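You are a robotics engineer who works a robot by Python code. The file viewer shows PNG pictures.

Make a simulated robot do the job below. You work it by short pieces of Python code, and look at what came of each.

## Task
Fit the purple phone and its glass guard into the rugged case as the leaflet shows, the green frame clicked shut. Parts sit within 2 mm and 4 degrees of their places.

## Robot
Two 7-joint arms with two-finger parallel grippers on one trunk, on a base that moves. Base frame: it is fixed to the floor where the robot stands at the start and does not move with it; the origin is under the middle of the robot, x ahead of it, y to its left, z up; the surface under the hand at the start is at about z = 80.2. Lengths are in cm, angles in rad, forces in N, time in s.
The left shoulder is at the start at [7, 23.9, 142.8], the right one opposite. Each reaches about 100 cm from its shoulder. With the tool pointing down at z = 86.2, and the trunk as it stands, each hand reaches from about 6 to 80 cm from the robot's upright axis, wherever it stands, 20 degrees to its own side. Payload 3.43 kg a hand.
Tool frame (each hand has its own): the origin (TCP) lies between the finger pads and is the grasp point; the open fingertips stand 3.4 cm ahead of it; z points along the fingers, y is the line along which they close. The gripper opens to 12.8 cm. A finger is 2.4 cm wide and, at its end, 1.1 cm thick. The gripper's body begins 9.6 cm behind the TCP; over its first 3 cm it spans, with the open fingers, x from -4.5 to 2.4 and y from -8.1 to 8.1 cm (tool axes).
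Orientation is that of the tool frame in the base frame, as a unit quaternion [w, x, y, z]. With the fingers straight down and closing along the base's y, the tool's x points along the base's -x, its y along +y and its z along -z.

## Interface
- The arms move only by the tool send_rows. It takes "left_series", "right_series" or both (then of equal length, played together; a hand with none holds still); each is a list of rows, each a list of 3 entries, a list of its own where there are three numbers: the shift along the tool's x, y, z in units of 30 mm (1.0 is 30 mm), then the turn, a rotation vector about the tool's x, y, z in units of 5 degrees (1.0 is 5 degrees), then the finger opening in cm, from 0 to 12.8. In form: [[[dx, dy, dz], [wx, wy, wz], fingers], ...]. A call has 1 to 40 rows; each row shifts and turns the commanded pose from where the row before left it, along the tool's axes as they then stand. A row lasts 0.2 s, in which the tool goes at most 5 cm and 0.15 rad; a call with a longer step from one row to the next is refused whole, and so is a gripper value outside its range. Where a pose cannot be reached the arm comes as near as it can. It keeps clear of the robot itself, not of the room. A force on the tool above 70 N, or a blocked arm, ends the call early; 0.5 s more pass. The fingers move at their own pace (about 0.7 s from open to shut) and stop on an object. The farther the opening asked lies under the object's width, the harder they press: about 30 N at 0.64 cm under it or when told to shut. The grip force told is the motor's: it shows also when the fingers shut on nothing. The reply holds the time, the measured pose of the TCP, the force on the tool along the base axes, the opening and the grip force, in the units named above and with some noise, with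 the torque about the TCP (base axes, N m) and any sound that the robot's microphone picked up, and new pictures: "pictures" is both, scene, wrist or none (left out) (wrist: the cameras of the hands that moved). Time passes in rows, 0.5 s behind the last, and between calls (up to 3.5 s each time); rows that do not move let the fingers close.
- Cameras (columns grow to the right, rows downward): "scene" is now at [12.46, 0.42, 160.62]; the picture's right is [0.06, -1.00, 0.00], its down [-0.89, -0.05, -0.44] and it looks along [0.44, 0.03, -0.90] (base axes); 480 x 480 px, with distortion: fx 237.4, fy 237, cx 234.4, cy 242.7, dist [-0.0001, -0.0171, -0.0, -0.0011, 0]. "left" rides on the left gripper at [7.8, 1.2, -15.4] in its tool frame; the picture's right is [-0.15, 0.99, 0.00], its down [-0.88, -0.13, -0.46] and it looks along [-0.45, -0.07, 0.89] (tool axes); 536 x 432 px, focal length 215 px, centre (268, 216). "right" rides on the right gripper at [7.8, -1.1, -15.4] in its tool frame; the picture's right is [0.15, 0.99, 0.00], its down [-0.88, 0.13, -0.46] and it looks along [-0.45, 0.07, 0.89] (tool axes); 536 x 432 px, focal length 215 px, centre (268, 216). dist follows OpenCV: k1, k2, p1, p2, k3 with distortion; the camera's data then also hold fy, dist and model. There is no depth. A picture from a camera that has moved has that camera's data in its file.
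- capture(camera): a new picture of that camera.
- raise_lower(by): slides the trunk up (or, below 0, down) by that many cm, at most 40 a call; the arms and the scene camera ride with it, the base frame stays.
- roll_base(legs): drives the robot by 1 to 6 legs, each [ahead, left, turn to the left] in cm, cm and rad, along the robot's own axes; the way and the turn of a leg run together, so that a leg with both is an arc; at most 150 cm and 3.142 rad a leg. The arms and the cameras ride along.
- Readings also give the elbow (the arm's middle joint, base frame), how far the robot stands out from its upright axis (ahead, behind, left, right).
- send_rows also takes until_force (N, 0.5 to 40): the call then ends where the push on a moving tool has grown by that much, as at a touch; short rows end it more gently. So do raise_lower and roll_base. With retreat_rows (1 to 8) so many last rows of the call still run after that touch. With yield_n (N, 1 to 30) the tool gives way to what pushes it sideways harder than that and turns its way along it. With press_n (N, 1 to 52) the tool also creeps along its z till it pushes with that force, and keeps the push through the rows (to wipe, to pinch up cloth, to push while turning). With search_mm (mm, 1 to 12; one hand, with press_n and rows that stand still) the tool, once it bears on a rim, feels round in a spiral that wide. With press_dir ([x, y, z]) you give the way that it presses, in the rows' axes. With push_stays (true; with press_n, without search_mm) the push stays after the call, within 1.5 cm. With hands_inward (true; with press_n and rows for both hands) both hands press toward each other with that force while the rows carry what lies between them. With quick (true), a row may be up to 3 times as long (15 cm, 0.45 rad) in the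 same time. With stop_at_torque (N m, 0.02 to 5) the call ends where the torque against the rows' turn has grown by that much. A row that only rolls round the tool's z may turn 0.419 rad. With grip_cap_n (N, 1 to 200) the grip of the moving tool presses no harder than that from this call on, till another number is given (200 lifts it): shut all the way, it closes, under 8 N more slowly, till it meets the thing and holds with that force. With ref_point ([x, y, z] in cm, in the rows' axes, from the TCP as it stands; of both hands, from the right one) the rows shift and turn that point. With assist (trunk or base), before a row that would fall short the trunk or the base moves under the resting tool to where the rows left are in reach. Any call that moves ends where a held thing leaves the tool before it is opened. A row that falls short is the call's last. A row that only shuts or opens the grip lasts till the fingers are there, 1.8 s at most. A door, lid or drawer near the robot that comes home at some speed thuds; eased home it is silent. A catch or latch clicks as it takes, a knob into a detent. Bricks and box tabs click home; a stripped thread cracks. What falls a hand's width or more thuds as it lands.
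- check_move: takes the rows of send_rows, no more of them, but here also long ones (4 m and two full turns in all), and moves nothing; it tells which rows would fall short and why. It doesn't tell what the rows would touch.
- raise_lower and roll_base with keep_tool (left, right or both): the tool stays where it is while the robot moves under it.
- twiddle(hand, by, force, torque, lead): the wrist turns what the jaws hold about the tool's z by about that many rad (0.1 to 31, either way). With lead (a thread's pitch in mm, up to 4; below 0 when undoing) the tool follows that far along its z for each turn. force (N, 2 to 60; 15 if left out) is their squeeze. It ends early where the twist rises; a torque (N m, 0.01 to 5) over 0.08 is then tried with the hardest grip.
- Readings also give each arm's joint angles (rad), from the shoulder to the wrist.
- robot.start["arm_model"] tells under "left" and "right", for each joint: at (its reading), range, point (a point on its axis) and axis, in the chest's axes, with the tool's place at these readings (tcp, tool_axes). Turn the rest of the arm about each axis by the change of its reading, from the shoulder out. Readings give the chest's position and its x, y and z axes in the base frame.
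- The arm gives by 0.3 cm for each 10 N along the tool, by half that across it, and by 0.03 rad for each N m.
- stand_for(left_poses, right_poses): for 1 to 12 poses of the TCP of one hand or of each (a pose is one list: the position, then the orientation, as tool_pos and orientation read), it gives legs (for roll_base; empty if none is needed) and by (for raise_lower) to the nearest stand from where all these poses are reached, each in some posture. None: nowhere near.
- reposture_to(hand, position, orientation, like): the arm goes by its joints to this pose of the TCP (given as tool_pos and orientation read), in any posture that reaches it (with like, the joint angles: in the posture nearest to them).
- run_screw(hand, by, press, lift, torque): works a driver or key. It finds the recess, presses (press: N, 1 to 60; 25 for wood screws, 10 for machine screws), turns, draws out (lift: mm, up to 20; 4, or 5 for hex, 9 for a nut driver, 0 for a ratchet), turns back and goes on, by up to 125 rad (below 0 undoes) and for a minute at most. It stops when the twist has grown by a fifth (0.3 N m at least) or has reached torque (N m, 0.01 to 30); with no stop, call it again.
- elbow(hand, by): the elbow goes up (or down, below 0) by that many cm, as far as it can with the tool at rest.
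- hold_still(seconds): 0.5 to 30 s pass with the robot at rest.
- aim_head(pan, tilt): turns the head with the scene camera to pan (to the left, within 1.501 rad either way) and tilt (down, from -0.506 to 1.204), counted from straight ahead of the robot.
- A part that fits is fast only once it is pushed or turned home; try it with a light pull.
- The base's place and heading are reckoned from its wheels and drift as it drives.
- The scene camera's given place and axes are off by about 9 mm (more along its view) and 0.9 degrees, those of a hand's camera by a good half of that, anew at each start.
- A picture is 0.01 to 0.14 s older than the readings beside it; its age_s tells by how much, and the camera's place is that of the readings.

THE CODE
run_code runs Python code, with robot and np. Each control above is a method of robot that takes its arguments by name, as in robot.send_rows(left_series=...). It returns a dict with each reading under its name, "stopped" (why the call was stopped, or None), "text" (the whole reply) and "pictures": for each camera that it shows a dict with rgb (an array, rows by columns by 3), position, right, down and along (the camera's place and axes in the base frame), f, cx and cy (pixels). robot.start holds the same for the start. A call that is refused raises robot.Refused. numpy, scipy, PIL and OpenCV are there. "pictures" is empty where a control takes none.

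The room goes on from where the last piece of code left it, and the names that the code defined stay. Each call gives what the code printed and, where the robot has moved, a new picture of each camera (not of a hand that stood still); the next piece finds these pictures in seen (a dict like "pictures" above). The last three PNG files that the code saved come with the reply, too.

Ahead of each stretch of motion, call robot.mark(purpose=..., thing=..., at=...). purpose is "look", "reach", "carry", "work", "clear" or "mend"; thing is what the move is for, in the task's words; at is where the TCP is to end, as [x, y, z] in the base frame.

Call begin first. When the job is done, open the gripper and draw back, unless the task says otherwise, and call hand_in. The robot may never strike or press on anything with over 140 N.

Request:
begin()

```text
The code runs in /workdir/runs/start0.
clock: 0.0
left_tool_pos: [47.99, 20.43, 103.43]
left_orientation: [-0.001, 0.0, 1.0, 0.0]
left_ft_force: [-0.2, 0.2, -0.3]
left_moment: [0.01, 0.0, 0.0]
left_width: 12.81
left_finger_force: 0.2
left_joint angles: [0.82, 0.73, -1.066, 2.129, 1.082, -1.805, 1.199]
left_elbow: [32.73, 50.26, 120.93]
right_tool_pos: [66.08, -29.06, 101.28]
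right_orientation: [-0.001, 0.0, 1.0, 0.0]
right_ft_force: [-0.5, 0.0, -0.4]
right_moment: [0.03, 0.01, -0.02]
right_width: 12.82
right_finger_force: 0.1
right_joint angles: [0.684, 0.34, -0.339, 1.468, 0.525, -2.014, 0.312]
right_elbow: [35.0, -37.29, 113.11]
trunk travel left (down, up): [-90.9, 3.1]
robot x, y, heading: [0.04, 0.26, -0.004]
stands out: [71.5, 29.9, 58.6, 44.9]
chest position: [0.66, 0.17, 142.79]
chest axes: [[1.0, 0.0, -0.004], [0.0, 1.0, -0.0002], [0.004, 0.0002, 1.0]]
head pan, tilt: [0.058, 1.107]
at 0 s; pictures: scene, right, left
```

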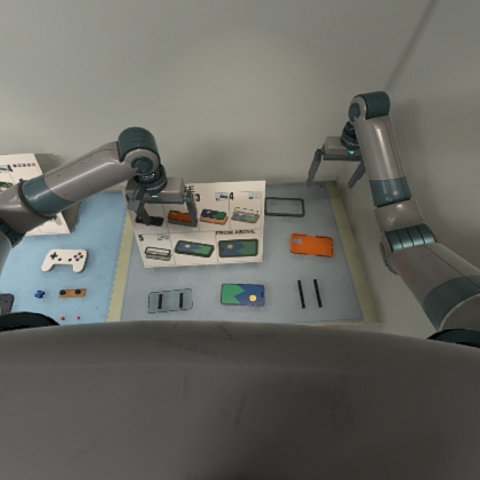

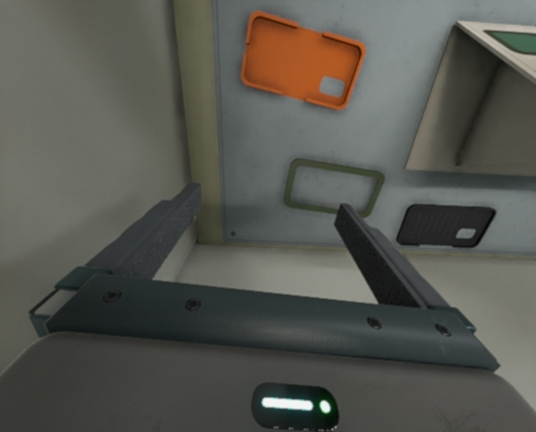

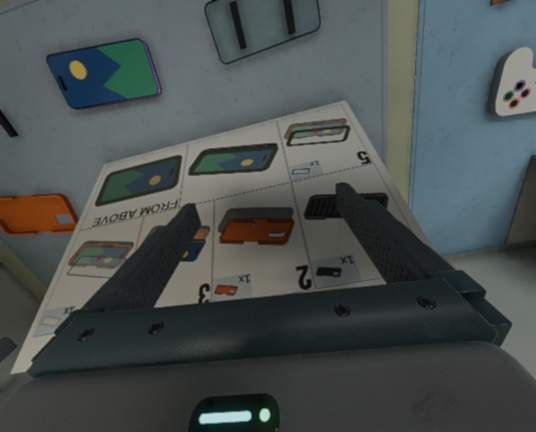

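```python
from PIL import Image
import cv2, json
print(robot.start.keys())
print(robot.start['text'])
print(robot.start['arm_model'])
P=robot.start['pictures']
for k,v in P.items():
    print(k,{a:b for a,b in v.items() if a!='rgb'})
def crop(rgb,box,s,name,rot=False):
    im=Image.fromarray(rgb).crop(box)
    im=im.resize((int(im.width*s),int(im.height*s)),Image.BICUBIC)
    if rot: im=im.rotate(180)
    im.save(name)
crop(P['scene']['rgb'],(110,160,390,340),4.5,'a.png')
crop(P['left']['rgb'],(0,0,536,432),2.5,'b.png',True)
crop(P['right']['rgb'],(200,0,536,280),3.5,'c.png',True)
```

```text
dict_keys(['stopped', 'text', 'clock', 'left_tool_pos', 'left_orientation', 'left_ft_force', 'left_moment', 'left_width', 'left_finger_force', 'left_joint angles', 'left_elbow', 'right_tool_pos', 'right_orientation', 'right_ft_force', 'right_moment', 'right_width', 'right_finger_force', 'right_joint angles', 'right_elbow', 'trunk travel left (down, up)', 'robot x, y, heading', 'stands out', 'chest position', 'chest axes', 'head pan, tilt', 'pictures', 'arm_model'])
clock: 0.0
left_tool_pos: [47.99, 20.43, 103.43]
left_orientation: [-0.001, 0.0, 1.0, 0.0]
left_ft_force: [-0.2, 0.2, -0.3]
left_moment: [0.01, 0.0, 0.0]
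left_width: 12.81
left_finger_force: 0.2
left_joint angles: [0.82, 0.73, -1.066, 2.129, 1.082, -1.805, 1.199]
left_elbow: [32.73, 50.26, 120.93]
right_tool_pos: [66.08, -29.06, 101.28]
right_orientation: [-0.001, 0.0, 1.0, 0.0]
right_ft_force: [-0.5, 0.0, -0.4]
right_moment: [0.03, 0.01, -0.02]
right_width: 12.82
right_finger_force: 0.1
right_joint angles: [0.684, 0.34, -0.339, 1.468, 0.525, -2.014, 0.312]
right_elbow: [35.0, -37.29, 113.11]
trunk travel left (down, up): [-90.9, 3.1]
robot x, y, heading: [0.04, 0.26, -0.004]
stands out: [71.5, 29.9, 58.6, 44.9]
chest position: [0.66, 0.17, 142.79]
chest axes: [[1.0, 0.0, -0.004], [0.0, 1.0, -0.0002], [0.004, 0.0002, 1.0]]
head pan, tilt: [0.058, 1.107]
{'left': {'at': [0.821, 0.72955, -1.06552, 2.13, 1.08263, -1.80467, 1.19974], 'range': [[-1.15192, 2.96706], [-0.40143, 2.56563], [-2.56563, 2.56563], [0.03491, 2.51327], [-2.86234, 2.86234], [-2.00713, 2.00713], [-3.00197, 3.00197]], 'point': [[6.43, 16.3, 0.07], [6.43, 23.91, 0.07], [13.47, 32.48, -6.43], [32.36, 50.34, -21.73], [38.97, 41.29, -20.68], [47.01, 20.54, -15.32], [47.05, 20.54, -20.82]], 'axis': [[0.0, -1.0, -0.0002], [0.6786, -0.0002, 0.7345], [-0.5476, -0.6666, 0.5057], [-0.3568, -0.3607, -0.8617], [-0.3511, 0.9066, -0.234], [-0.9319, -0.3626, -0.0066], [-0.007, -0.0001, 1.0]], 'slides': [False, False, False, False, False, False, False], 'tcp': [47.17, 20.54, -38.92], 'tool_axes': [[-1.0, -0.0001, -0.007], [-0.0001, 1.0, 0.0001], [0.007, 0.0001, -1.0]]}, 'right': {'at': [0.68382, 0.33982, -0.33947, 1.4673, 0.52604, -2.01428, 0.31241], 'range': [[-1.15192, 2.96706], [-0.40143, 2.56563], [-2.56563, 2.56563], [0.03491, 2.51327], [-2.86234, 2.86234], [-2.00713, 2.00713], [-3.00197, 3.00197]], 'point': [[6.43, -16.36, 0.06], [6.43, -23.97, 0.06], [14.13, -28.26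, -9.31], [34.68, -37.22, -29.48], [45.58, -35.42, -27.34], [65.19, -29.06, -17.38], [65.23, -29.06, -22.88]], 'axis': [[0.0, -1.0, -0.0002], [-0.7727, 0.0001, -0.6348], [0.5985, -0.3332, -0.7286], [0.0577, -0.8891, 0.454], [0.8566, 0.2777, 0.4348], [0.3074, -0.9516, 0.0021], [0.0068, 0.0, -1.0]], 'slides': [False, False, False, False, False, False, False], 'tcp': [65.35, -29.07, -40.98], 'tool_axes': [[-1.0, 0.0, -0.0068], [0.0, 1.0, 0.0], [0.0068, 0.0, -1.0]]}}
scene {'position': array([ 12.46,   0.42, 160.62]), 'right': array([ 0.0578, -0.9983,  0.    ]), 'down': array([-0.8946, -0.0518, -0.4439]), 'along': array([ 0.4431,  0.0257, -0.8961]), 'f': 237.4, 'cx': 234.4, 'cy': 242.7, 'fy': 237.0, 'dist': array([-0.0001, -0.0171, -0.    , -0.0011,  0.    ]), 'model': 'radial', 'age_s': 0.093}
right {'position': array([ 58.29, -30.11, 116.57]), 'right': array([-1.453e-01,  9.894e-01,  6.000e-04]), 'down': array([0.8814, 0.1291, 0.4544]), 'along': array([ 0.4494,  0.0665, -0.8909]), 'f': 215.1, 'cx': 268.0, 'cy': 216.0, 'age_s': 0.101}
left {'position': array([ 40.32,  21.82, 118.78]), 'right': array([1.470e-01, 9.891e-01, 3.000e-04]), 'down': array([ 0.8804, -0.1309,  0.4559]), 'along': array([ 0.4509, -0.0668, -0.89  ]), 'f': 215.1, 'cx': 268.0, 'cy': 216.0, 'age_s': 0.071}
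at 0 s; pictures: a.png, b.png, c.png
```

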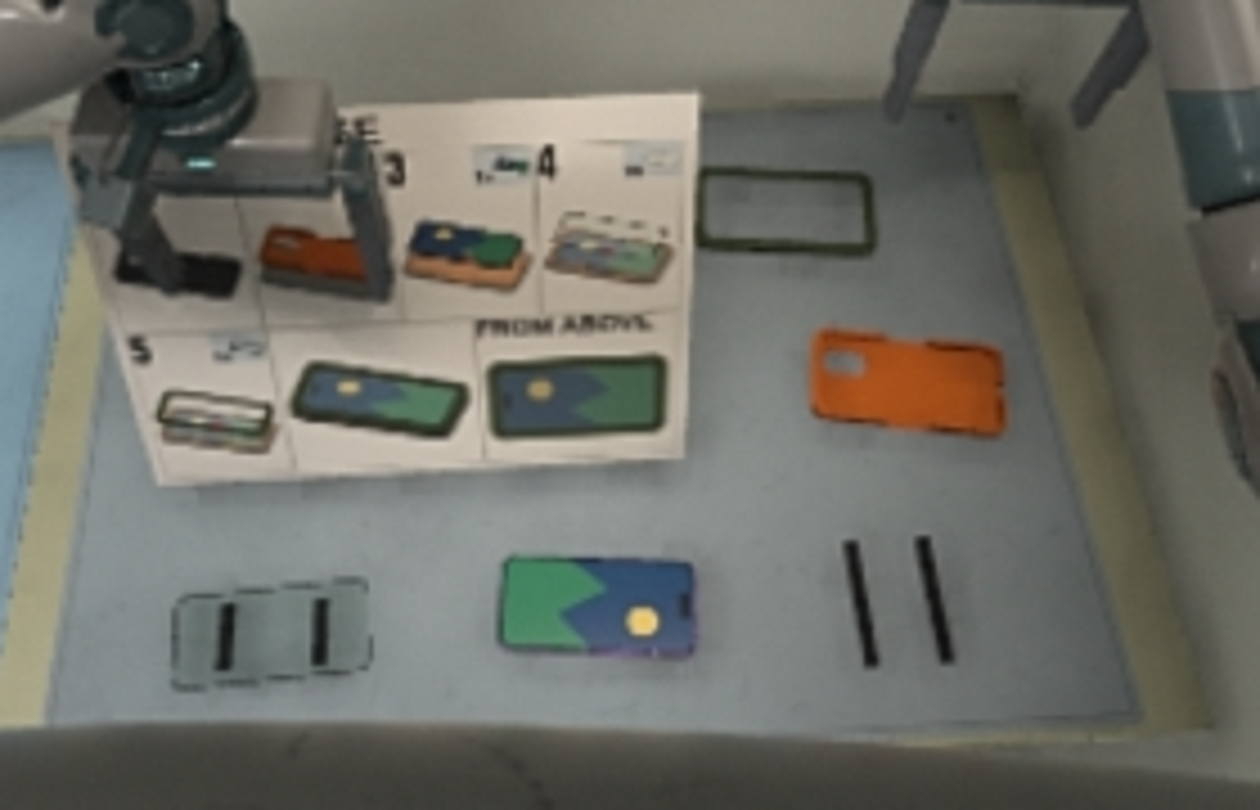

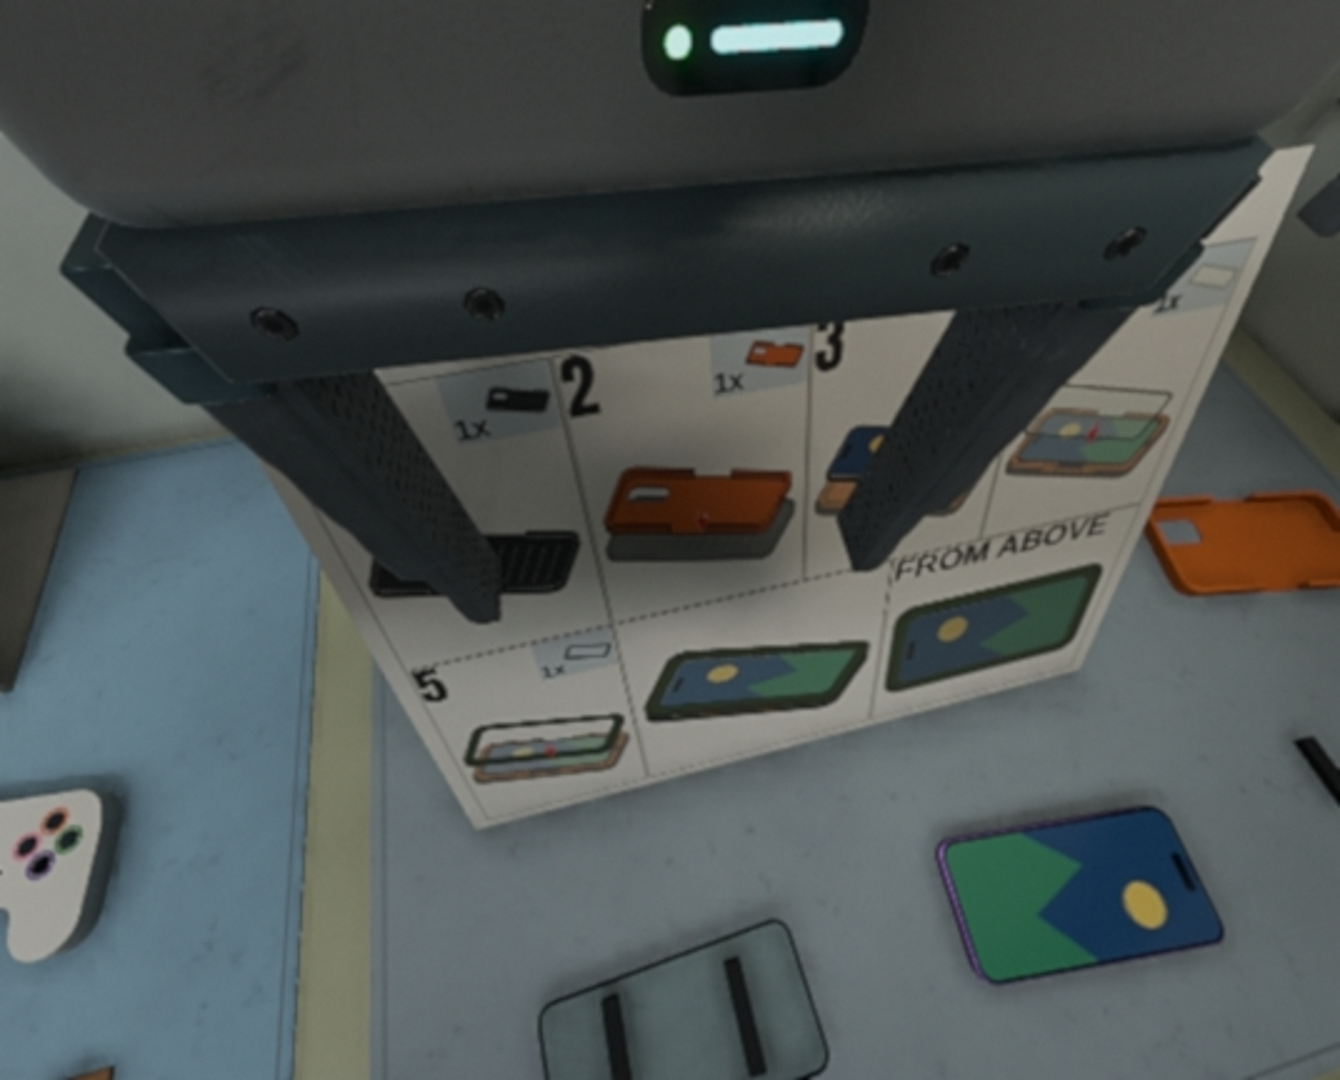

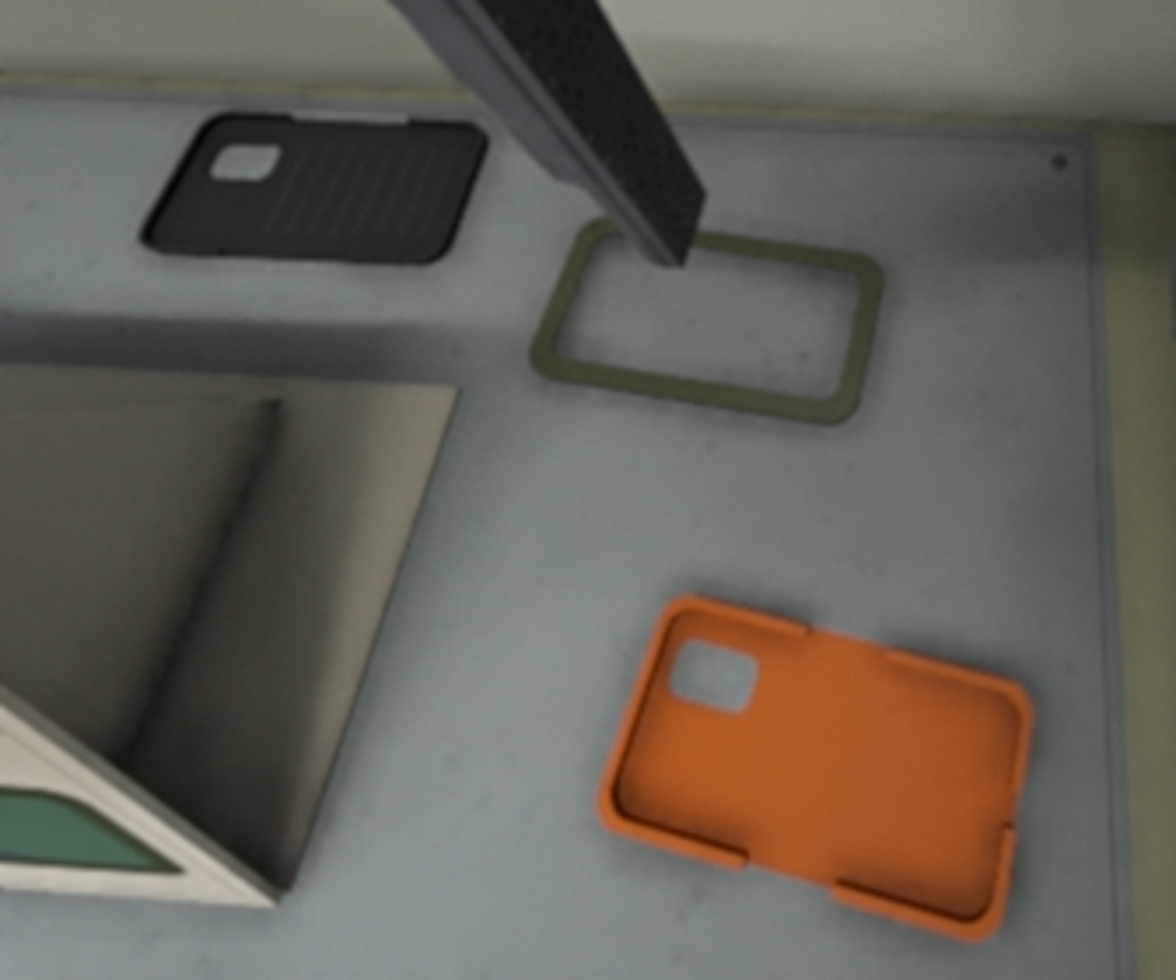

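```python
from scipy.spatial.transform import Rotation as Rot
from PIL import ImageDraw
def proj(c,pts):
    pts=np.asarray(pts,float); d=pts-c['position']
    x=d@c['right']; y=d@c['down']; z=d@c['along']
    x=x/z; y=y/z
    if 'dist' in c:
        k1,k2,p1,p2,k3=c['dist']; r2=x*x+y*y
        f=1+k1*r2+k2*r2**2+k3*r2**3
        x,y=x*f+2*p1*x*y+p2*(r2+2*x*x), y*f+p1*(r2+2*y*y)+2*p2*x*y
    return np.stack([c['cx']+c['f']*x,c['cy']+c.get('fy',c['f'])*y],-1)
def ray(c,u,v):
    x=(u-c['cx'])/c['f']; y=(v-c['cy'])/c.get('fy',c['f'])
    if 'dist' in c:
        K=np.array([[c['f'],0,c['cx']],[0,c['fy'],c['cy']],[0,0,1]])
        x,y=cv2.undistortPoints(np.array([[[u,v]]],float),K,np.array(c['dist'],float))[0,0]
    d=x*c['right']+y*c['down']+c['along']
    return d/np.linalg.norm(d)
def onz(c,u,v,z):
    d=ray(c,u,v); return c['position']+d*(z-c['position'][2])/d[2]
def cap(cam,n=6):
    acc=[]
    for i in range(n):
        r=robot.capture(camera=cam)
        c=r['pictures'][cam]; acc.append(c)
    out=dict(acc[-1]); out['rgb']=np.mean([a['rgb'].astype(float) for a in acc],0)
    for k in ['position','right','down','along']: out[k]=np.mean([a[k] for a in acc],0)
    out['reply']=r
    return out
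def ortho(c,x0,x1,y0,y1,z,s,name=None,grid=5,gain=1.0,gamma=1.0):
    # up = +x, left=+y
    xs=x1-(np.arange(int((x1-x0)*s))+.5)/s; ys=y1-(np.arange(int((y1-y0)*s))+.5)/s
    X,Y=np.meshgrid(xs,ys,indexing='ij')
    uv=proj(c,np.stack([X,Y,np.full_like(X,z)],-1)).astype(np.float32)
    im=cv2.remap(c['rgb'].astype(np.float32),uv[...,0],uv[...,1],cv2.INTER_CUBIC)
    im=np.clip(255*(np.clip(im*gain,0,255)/255)**gamma,0,255).astype(np.uint8)
    I=Image.fromarray(im); D=ImageDraw.Draw(I)
    if grid:
        for x in np.arange(np.ceil(x0/grid)*grid,x1,grid):
            D.text((2,(x1-x)*s),'%g'%x,fill=(255,255,0))
            for y in np.arange(np.ceil(y0/grid)*grid,y1,grid):
                a,b=(y1-y)*s,(x1-x)*s
                D.line([a-3,b,a+3,b],fill=(255,0,0)); D.line([a,b-3,a,b+3],fill=(255,0,0))
        for y in np.arange(np.ceil(y0/grid)*grid,y1,grid): D.text(((y1-y)*s,2),'%g'%y,fill=(255,255,0))
    if name: I.save(name)
    return I
r=robot.capture(camera='scene'); print(r.keys()); print(r['text'])
S0=cap('scene'); R0=cap('right'); L0=cap('left')
print(L0['reply']['text'])
ortho(S0,15,85,-50,45,80.2,13,'a.png')
ortho(R0,35,85,-50,15,80.2,18,'b.png')
ortho(L0,15,65,-30,45,80.2,16,'c.png')
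```

```text
dict_keys(['stopped', 'text', 'taken', 'pictures'])
taken
taken
at 0 s; pictures: a.png, b.png, c.png
```

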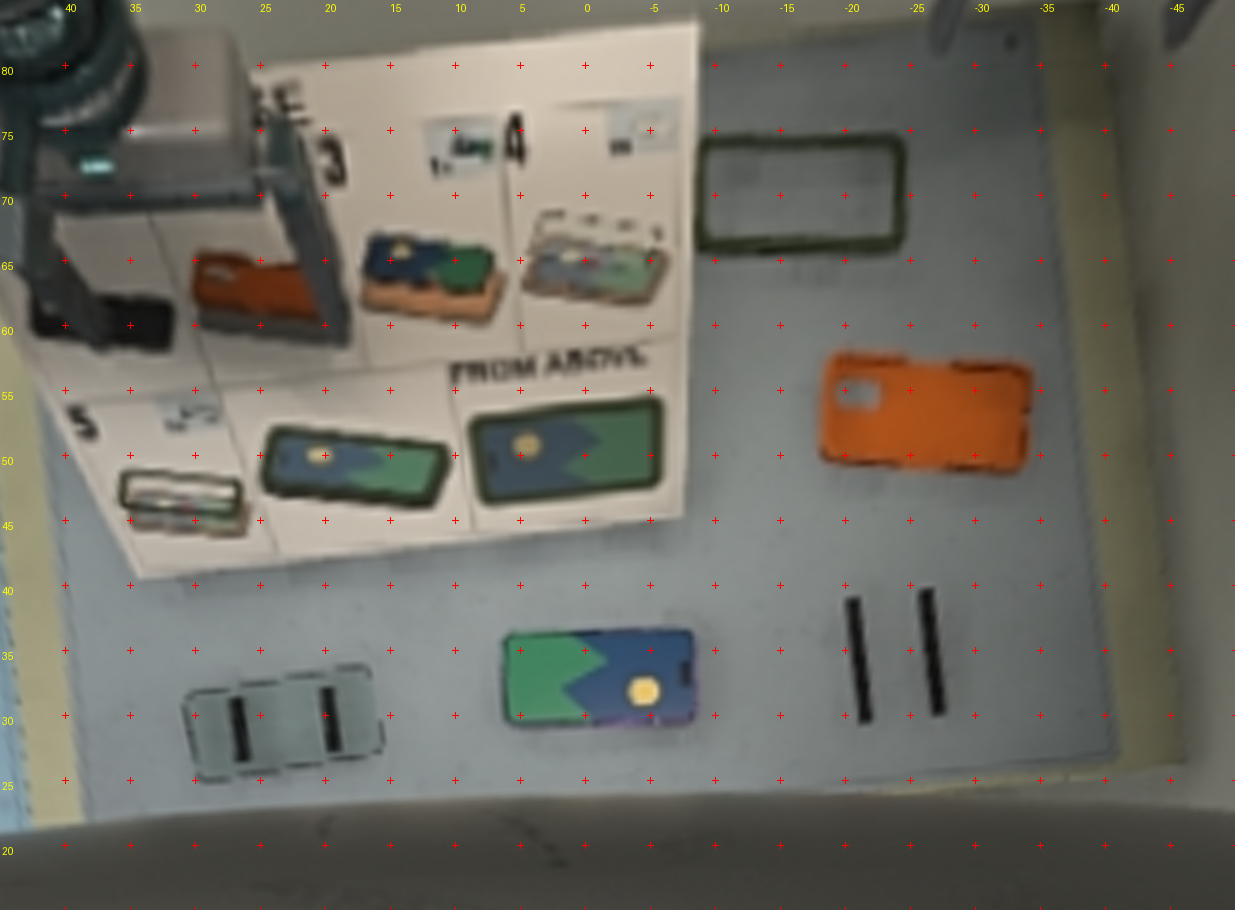

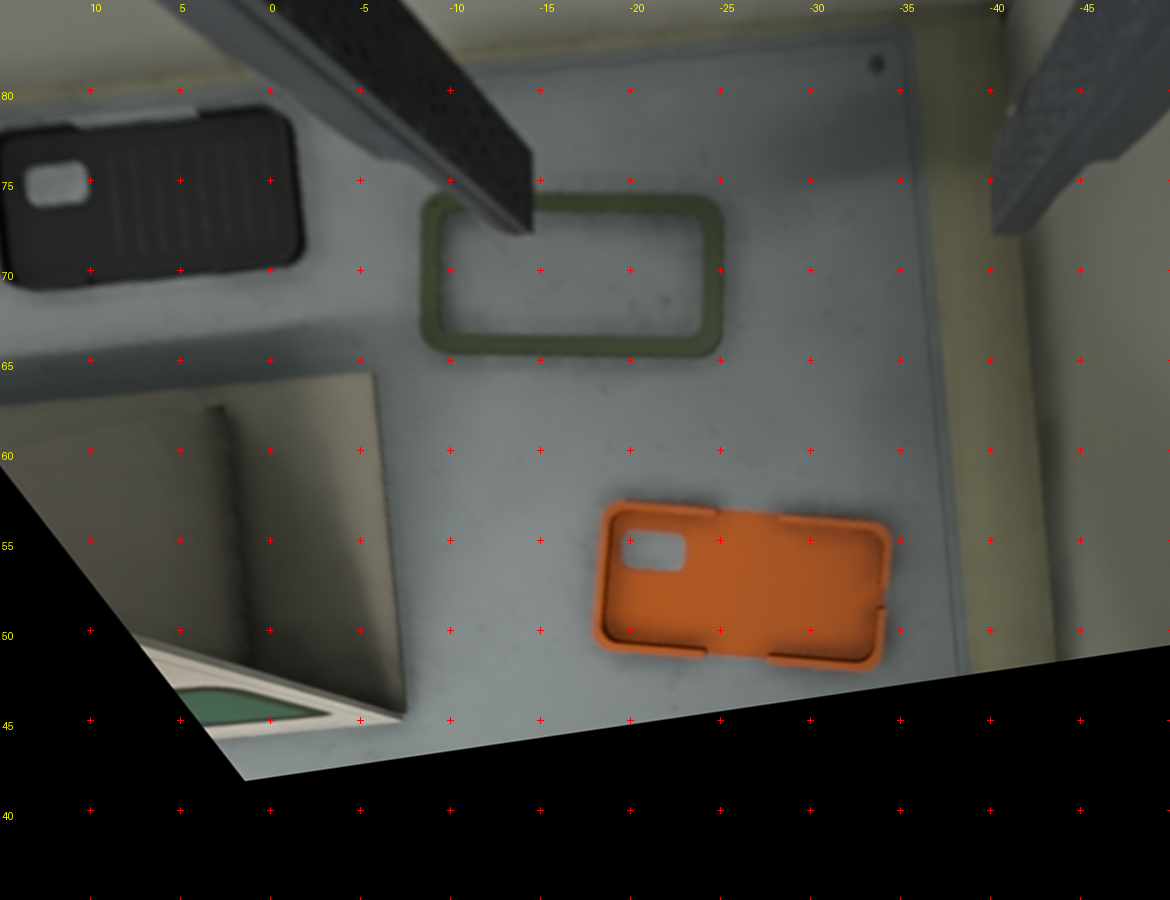

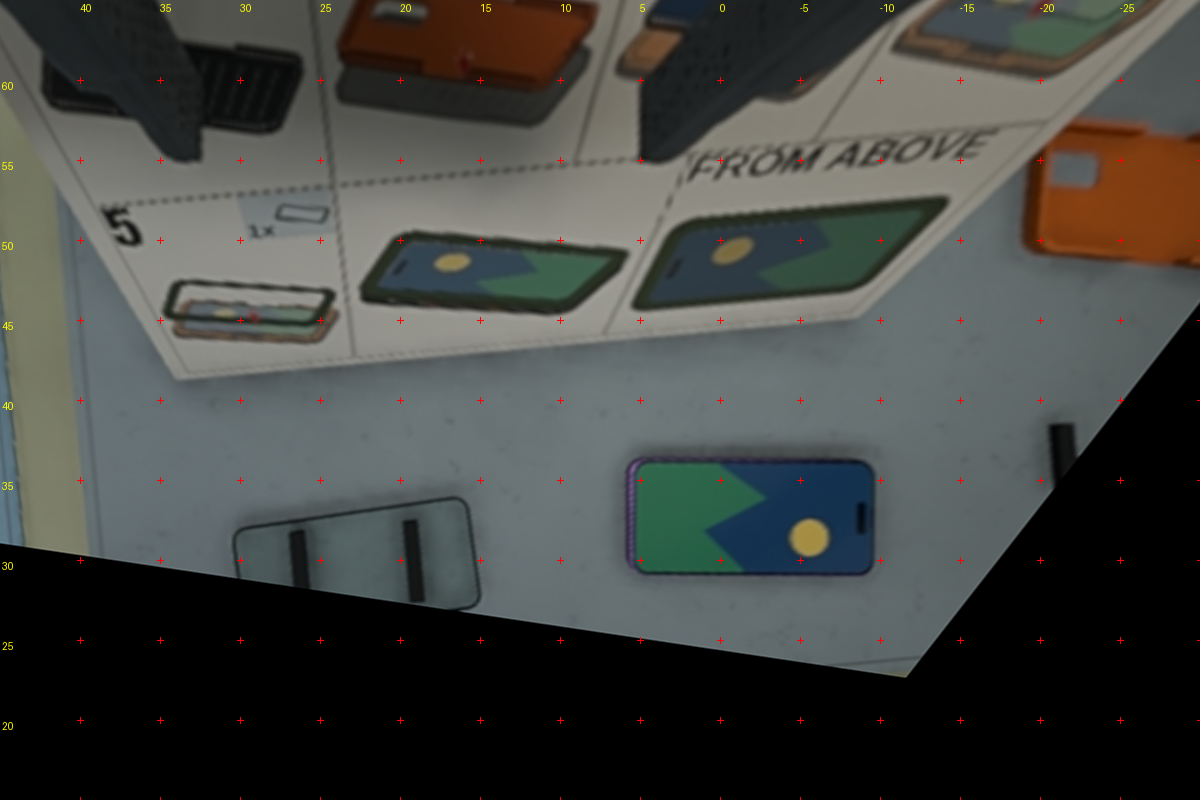

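```python
S0=cap('scene',16); R0=cap('right',16); L0=cap('left',16)
def zoom(c,box,s,name,rot=False,gain=1.0,gamma=1.0,ticks=10):
    u0,v0,u1,v1=box
    us=u0+(np.arange(int((u1-u0)*s))+.5)/s; vs=v0+(np.arange(int((v1-v0)*s))+.5)/s
    if rot: us=us[::-1]; vs=vs[::-1]
    U,V=np.meshgrid(us,vs)
    im=cv2.remap(c['rgb'].astype(np.float32),U.astype(np.float32),V.astype(np.float32),cv2.INTER_LANCZOS4)
    im=np.clip(255*(np.clip(im*gain,0,255)/255)**gamma,0,255).astype(np.uint8)
    I=Image.fromarray(im); D=ImageDraw.Draw(I)
    f=(lambda u,v:((u1-u)*s,(v1-v)*s)) if rot else (lambda u,v:((u-u0)*s,(v-v0)*s))
    if ticks:
        for u in np.arange(np.ceil(u0/ticks)*ticks,u1,ticks):
            a=f(u,0)[0]; D.line([a,0,a,6],fill=(255,0,0)); D.text((a+2,4),'%d'%u,fill=(255,255,0))
        for v in np.arange(np.ceil(v0/ticks)*ticks,v1,ticks):
            b=f(0,v)[1]; D.line([0,b,6,b],fill=(255,0,0)); D.text((8,b-5),'%d'%v,fill=(255,255,0))
    if name: I.save(name)
    return I,f
zoom(R0,(385,190,505,260),10,'a.png',True,gain=2.0,gamma=0.8)
zoom(R0,(272,148,392,228),10,'b.png',True,gain=1.6)
zoom(R0,(232,2,377,118),8,'c.png',True,gain=1.2)
b=np.array([45.1,-7.5,80.3]); d=ray(S0,265.2,180.6)
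for z in range(96,110,2):
    p=onz(S0,265.2,180.6,z); print(z,p.round(1),np.linalg.norm(p-b).round(1), onz(L0,11,373.5,z).round(1))
```

```text
96 [69.2 -7.1 96. ] 28.8 [ 78.  -33.2  96. ]
98 [67.5 -6.8 98. ] 28.5 [ 74.7 -28.4  98. ]
100 [ 65.7  -6.6 100. ] 28.5 [ 71.4 -23.5 100. ]
102 [ 64.   -6.4 102. ] 28.8 [ 68.1 -18.7 102. ]
104 [ 62.2  -6.1 104. ] 29.3 [ 64.7 -13.9 104. ]
106 [ 60.5  -5.9 106. ] 30.0 [ 61.4  -9.1 106. ]
108 [ 58.7  -5.7 108. ] 30.9 [ 58.1  -4.2 108. ]
at 0 s; pictures: a.png, b.png, c.png
```

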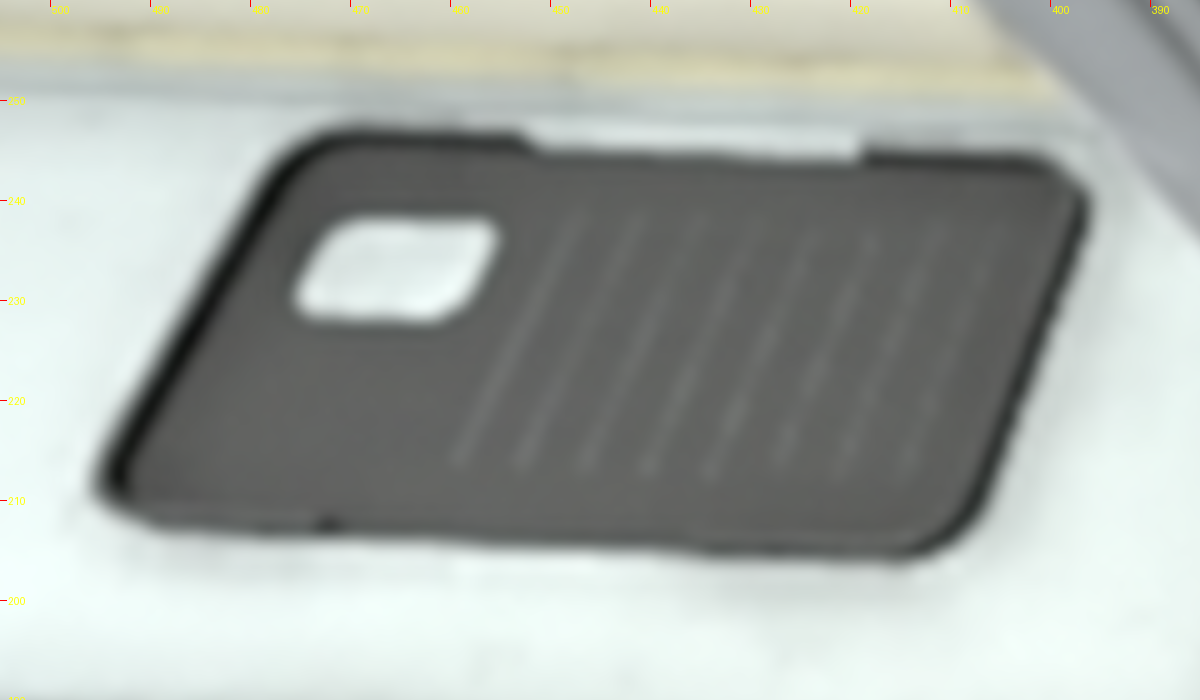

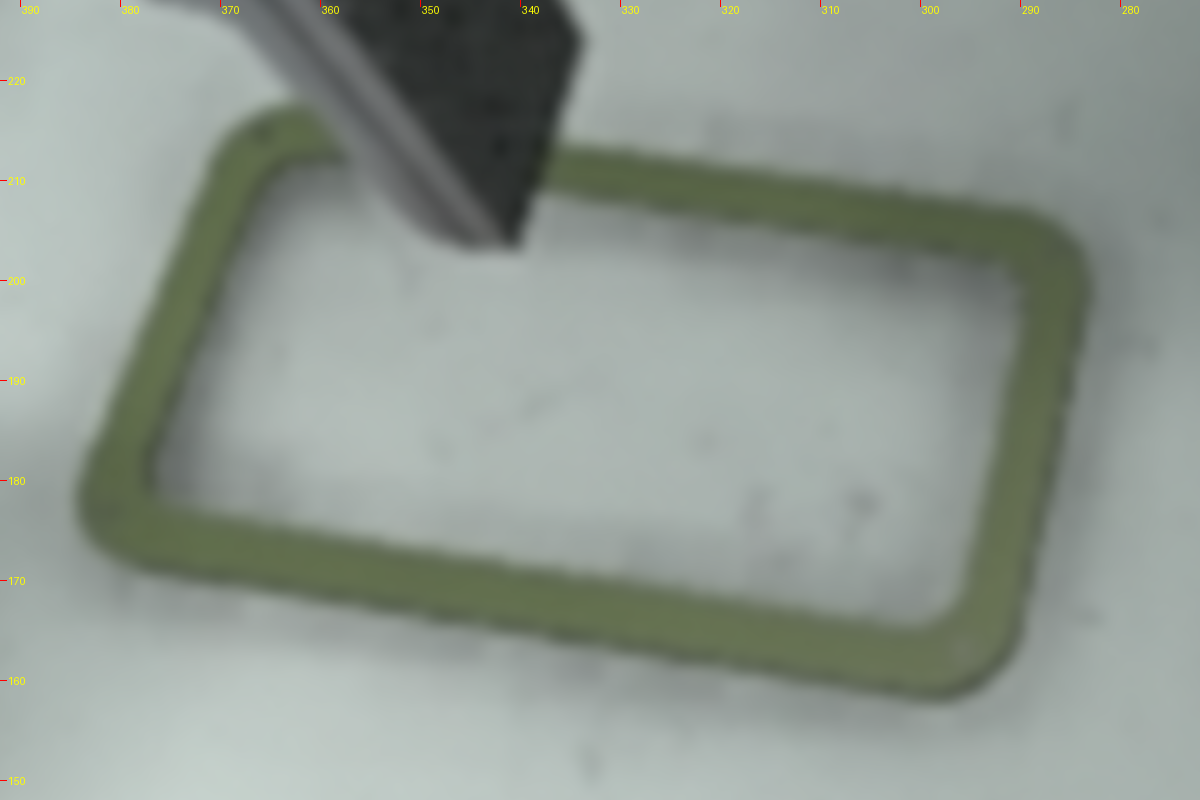

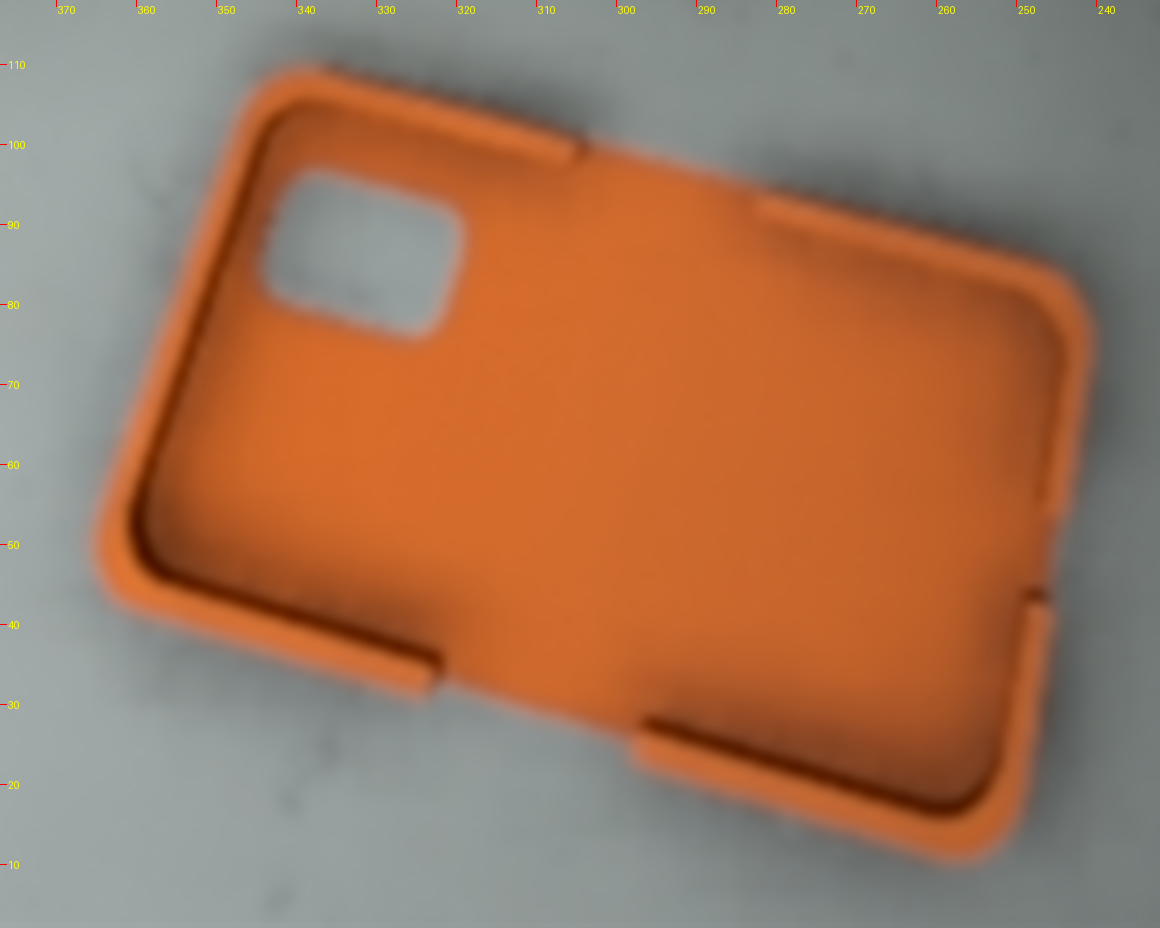

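```python
from scipy.optimize import least_squares
AM=robot.start['arm_model']
st=dict(robot.start)
def q2R(q): return Rot.from_quat([q[1],q[2],q[3],q[0]]).as_matrix()
def R2q(R):
    q=Rot.from_matrix(R).as_quat(); return [q[3],q[0],q[1],q[2]]
RD=np.diag([-1.,1,-1])
def Rz(d): return Rot.from_euler('z',d,degrees=True).as_matrix()
def Rtool(yaw,tilt=0): return Rz(yaw)@RD@Rot.from_euler('y',tilt,degrees=True).as_matrix()
def fk(h,q,cp=None,ca=None):
    m=AM[h]; cp=np.array(st['chest position']) if cp is None else cp
    ca=np.array(st['chest axes']).T if ca is None else ca
    R=np.eye(3); t=np.zeros(3); pts=[]
    for i in range(7):
        p=np.array(m['point'][i]); a=np.array(m['axis'][i]); a=a/np.linalg.norm(a)
        pts.append(R@p+t)
        Ri=Rot.from_rotvec(a*(q[i]-m['at'][i])).as_matrix()
        t=R@(p-Ri@p)+t; R=R@Ri
    tcp=R@np.array(m['tcp'])+t; A=R@np.array(m['tool_axes']).T
    return ca@tcp+cp, ca@A, np.array(pts)@ca.T+cp
for h in ['left','right']:
    print(fk(h,st[h+'_joint angles']))
def rows_between(p0,R0,p1,R1,w):
    return [[list(R0.T@(np.array(p1)-p0)/3),list(np.degrees(Rot.from_matrix(R0.T@R1).as_rotvec())/5),w]]
pr=np.array(st['right_tool_pos']); Rr=q2R(st['right_orientation'])
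for p,R in [([74.5,-1.5,83.9],Rtool(5)),([70.2,-0.3,84],Rtool(95,-20)),([70.2,1,83.9],Rtool(95))]:
    print(R[:,2].round(2))
    try: print(robot.check_move(right_series=rows_between(pr,Rr,p,R,3)))
    except Exception as e: print(e)
    print(robot.stand_for(right_poses=[list(p)+R2q(R)]))
zoom(S0,(290,0,480,340),4,'a.png',gain=1.5,ticks=20)
zoom(R0,(100,150,300,310),6,'b.png',gain=1.5,ticks=20)
```

```text
(array([ 47.65290786,  20.75938033, 103.60571965]), array([[-1.00003084e+00, -4.51149063e-04,  1.76991583e-03],
       [-4.50245641e-04,  9.99999001e-01,  1.36166010e-03],
       [-1.77051931e-03,  1.36153974e-03, -1.00003003e+00]]), array([[  7.09028   ,  16.470014  , 142.83102   ],
       [  7.09027848,  24.080014  , 142.82949801],
       [ 14.09492546,  32.65302548, 136.2952449 ],
       [ 32.90189348,  50.52031709, 120.90142942],
       [ 39.52635266,  41.47584042, 121.90726651],
       [ 47.61633658,  20.72960591, 127.20640417],
       [ 47.62757171,  20.73654669, 121.70623046]]))
(array([ 65.87536794, -28.93812369, 101.59295039]), array([[-1.00002180e+00,  1.78839643e-04,  4.31407386e-03],
       [ 1.74477402e-04,  9.99999663e-01, -8.26738239e-04],
       [-4.31422026e-03, -8.25965359e-04, -1.00002149e+00]]), array([[  7.09024   , -16.189988  , 142.827552  ],
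       [  7.09023973, -23.799988  , 142.829074  ],
       [ 14.75396339, -28.09404484, 133.4311104 ],
       [ 35.22600109, -37.06459514, 113.18633604],
       [ 46.13279664, -35.26607058, 115.2931645 ],
       [ 65.77403759, -28.90861169, 125.19344817],
       [ 65.80036501, -28.91316029, 119.6933235 ]]))
[ 0.  0. -1.]
{'stopped': None, 'text': 'right hand would fall short: row 1 (row 1: the arm is stretched; short by 3.8 cm and 0.017 rad; the last pose is in reach with the trunk moved by -10.0 cm; with assist the robot looks for a place from which the rows are in reach)', 'right hand would fall short': 'row 1 (row 1: the arm is stretched; short by 3.8 cm and 0.017 rad; the last pose is in reach with the trunk moved by -10.0 cm; with assist the robot looks for a place from which the rows are in reach)', 'pictures': {}}
{'stopped': None, 'text': 'legs: [[15.0, 7.5, 0.0]]\nby: -10.0', 'legs': [[15.0, 7.5, 0.0]], 'by': -10.0, 'pictures': {}}
[-0.03  0.34 -0.94]
{'stopped': None, 'text': 'every row is in reach', 'every row is in reach': '', 'pictures': {}}
{'stopped': None, 'text': 'legs: [[7.5, 0.0, 0.0]]\nby: -20.0', 'legs': [[7.5, 0.0, 0.0]], 'by': -20.0, 'pictures': {}}
[ 0.  0. -1.]
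{'stopped': None, 'text': 'every row is in reach', 'every row is in reach': '', 'pictures': {}}
{'stopped': None, 'text': 'legs: [[15.0, 0.0, 0.0]]\nby: -10.0', 'legs': [[15.0, 0.0, 0.0]], 'by': -10.0, 'pictures': {}}
at 0 s; pictures: scene, a.png, b.png
```

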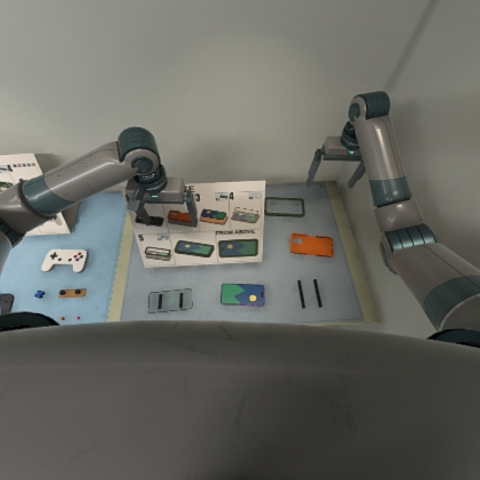

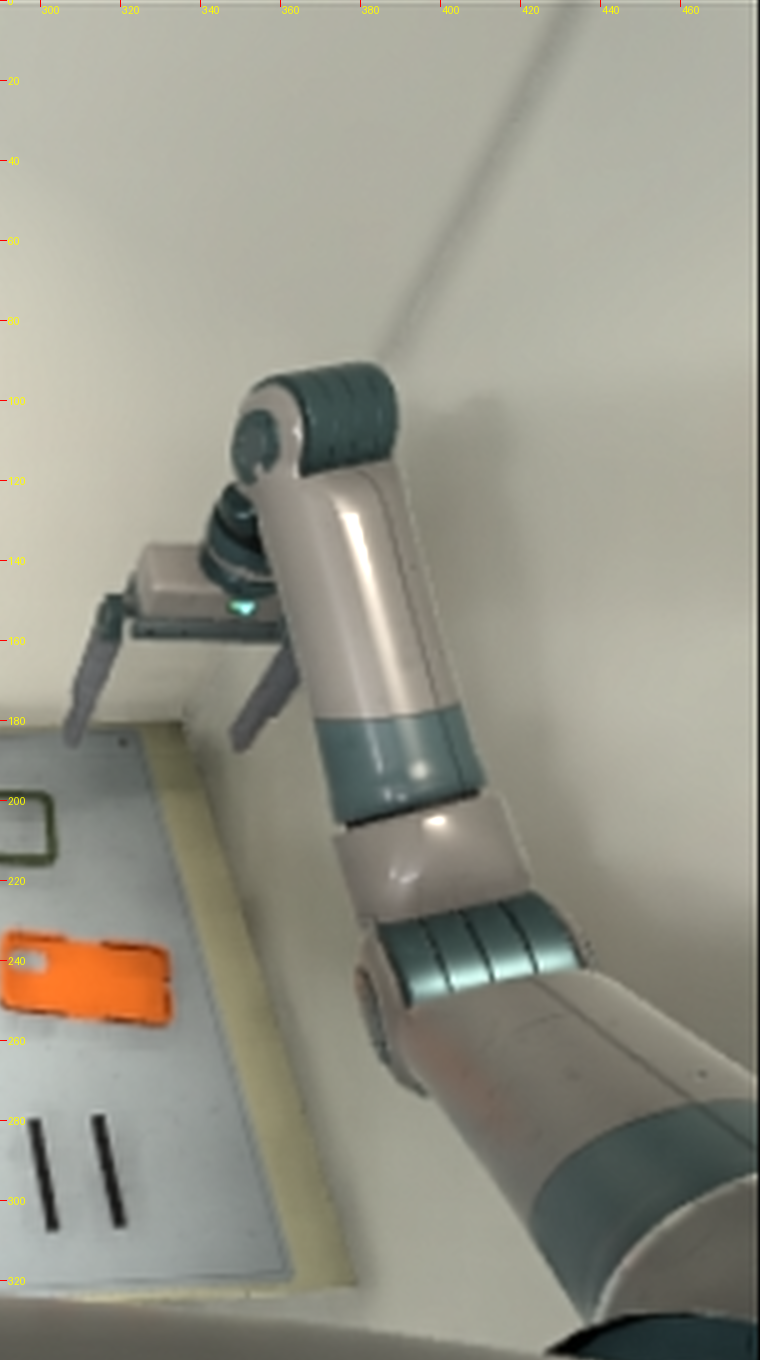

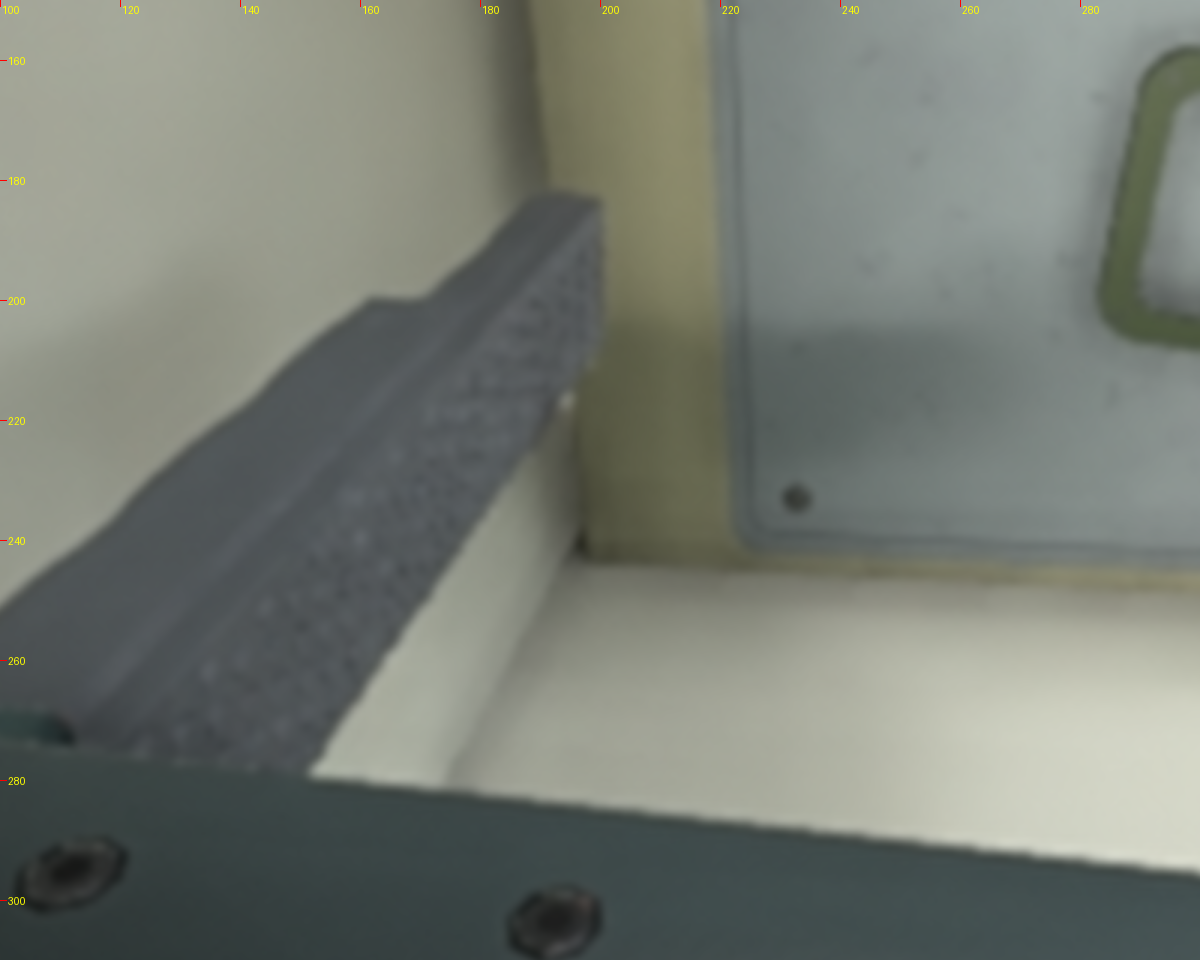

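```python
def ik(h,p,R,q0,wq=0.02):
    lo=np.array(AM[h]['range'])[:,0]; hi=np.array(AM[h]['range'])[:,1]
    q0=np.clip(q0,lo+1e-3,hi-1e-3)
    def f(q):
        t,A,_=fk(h,q)
        return np.r_[t-p,20*Rot.from_matrix(A@R.T).as_rotvec(),wq*(q-q0)]
    s=least_squares(f,q0,bounds=(lo,hi)); return s.x,np.linalg.norm(s.fun[:6])
a=np.linspace(0,1,30)
B0,B1,T0,T1=map(np.array,[(45.1,-7.4,80.3),(41.3,34,80.3),(59.3,-5.9,107.3),(55.5,35.6,107.3)])
BOARD=np.array([(B0*(1-s)+B1*s)*(1-t)+(T0*(1-s)+T1*s)*t for s in a for t in a])
def segd(A,B,pts=BOARD):
    d=B-A; t=np.clip((pts-A)@d/(d@d),0,1); return np.min(np.linalg.norm(pts-A-t[:,None]*d,axis=1))
for tilt in [15,20,25,30]:
    R=Rtool(95,-tilt)
    p=np.array([69.9,1.2,80.5])-R@np.array([1.2,0,3.4])
    for q0 in [[0.9,0.1,-0.3,0.8,0.3,-1.3,-1.2],[0.9,0.2,-1.0,0.8,1.0,-1.3,-1.2],[0.8,-0.2,0,0.8,0,-1.3,-1.2]]:
        q,e=ik('right',p,R,np.array(q0)); t,A,J=fk('right',q)
        print(tilt,p.round(1),q.round(2),round(e,2),'elbow',J[3].round(1),'wrist',J[5].round(1),'clear',round(segd(J[4],J[5]),1))
# gripper rail half span
c=R0
Rr=q2R(st['right_orientation']); pr=np.array(st['right_tool_pos'])
for uv in [(48,330),(497,368),(93,274),(462,310)]:
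    d=Rr.T@ray(c,*uv); o=Rr.T@(c['position']-pr)
    print(uv,(o+d*(2.4-o[0])/d[0]).round(2))
zoom(R0,(320,190,380,240),18,'a.png',gain=1.8,ticks=5)
ortho(R0,64,84,-6,18,80.2,45,'b.png',grid=2,gain=2,gamma=0.8)
```

```text
15 [69.9  1.5 84.1] [ 0.81 -0.18 -0.35  0.57  0.39 -1.33 -1.37] 0.0 elbow [ 39.6 -15.1 116.1] wrist [ 70.4  -4.6 106.9] clear 2.9
15 [69.9  1.5 84.1] [ 0.92 -0.05 -1.    0.57  1.   -1.19 -1.2 ] 0.0 elbow [ 42.  -19.1 118.2] wrist [ 70.4  -4.6 106.9] clear 5.2
15 [69.9  1.5 84.1] [ 0.79 -0.26 -0.02  0.57  0.1  -1.36 -1.48] 0.0 elbow [ 38.9 -12.7 116.1] wrist [ 70.4  -4.6 106.9] clear 2.1
20 [69.9  1.2 84.1] [ 0.8  -0.16 -0.3   0.58  0.46 -1.33 -1.43] 0.0 elbow [ 39.4 -16.2 115.6] wrist [ 70.6  -6.9 106.3] clear 4.4
20 [69.9  1.2 84.1] [ 0.9  -0.02 -0.96  0.58  1.06 -1.18 -1.27] 0.0 elbow [ 41.7 -20.3 117.6] wrist [ 70.6  -6.9 106.3] clear 6.5
20 [69.9  1.2 84.1] [ 0.79 -0.24  0.02  0.58  0.17 -1.36 -1.54] 0.0 elbow [ 38.8 -13.6 115.7] wrist [ 70.6  -6.9 106.3] clear 3.3
25 [69.9  0.9 84.1] [ 0.79 -0.14 -0.25  0.57  0.53 -1.32 -1.5 ] 0.0 elbow [ 39.4 -17.  115.4] wrist [ 70.8  -9.1 105.5] clear 6.0
25 [69.9  0.9 84.1] [ 0.88 -0.   -0.9   0.57  1.13 -1.16 -1.35] 0.0 elbow [ 41.5 -21.2 117.2] wrist [ 70.8  -9.1 105.5] clear 8.0
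25 [69.9  0.9 84.1] [ 0.78 -0.22  0.07  0.57  0.23 -1.36 -1.6 ] 0.0 elbow [ 39.  -14.6 115.5] wrist [ 70.8  -9.1 105.5] clear 4.9
30 [70.   0.5 84. ] [ 0.8  -0.13 -0.19  0.53  0.59 -1.31 -1.58] 0.0 elbow [ 39.7 -17.8 115.5] wrist [ 71.  -11.2 104.5] clear 7.7
30 [70.   0.5 84. ] [ 0.87  0.01 -0.84  0.53  1.19 -1.15 -1.45] 0.0 elbow [ 41.3 -21.7 116.9] wrist [ 71.  -11.2 104.5] clear 9.5
30 [70.   0.5 84. ] [ 0.79 -0.2   0.13  0.53  0.3  -1.35 -1.67] 0.0 elbow [ 39.4 -15.6 115.7] wrist [ 71.  -11.2 104.5] clear 6.6
(48, 330) [  2.4   -5.51 -11.98]
(497, 368) [  2.4    6.1  -11.93]
(93, 274) [  2.4   -5.78 -10.12]
(462, 310) [ 2.4   6.76 -9.97]
at 0 s; pictures: a.png, b.png
```

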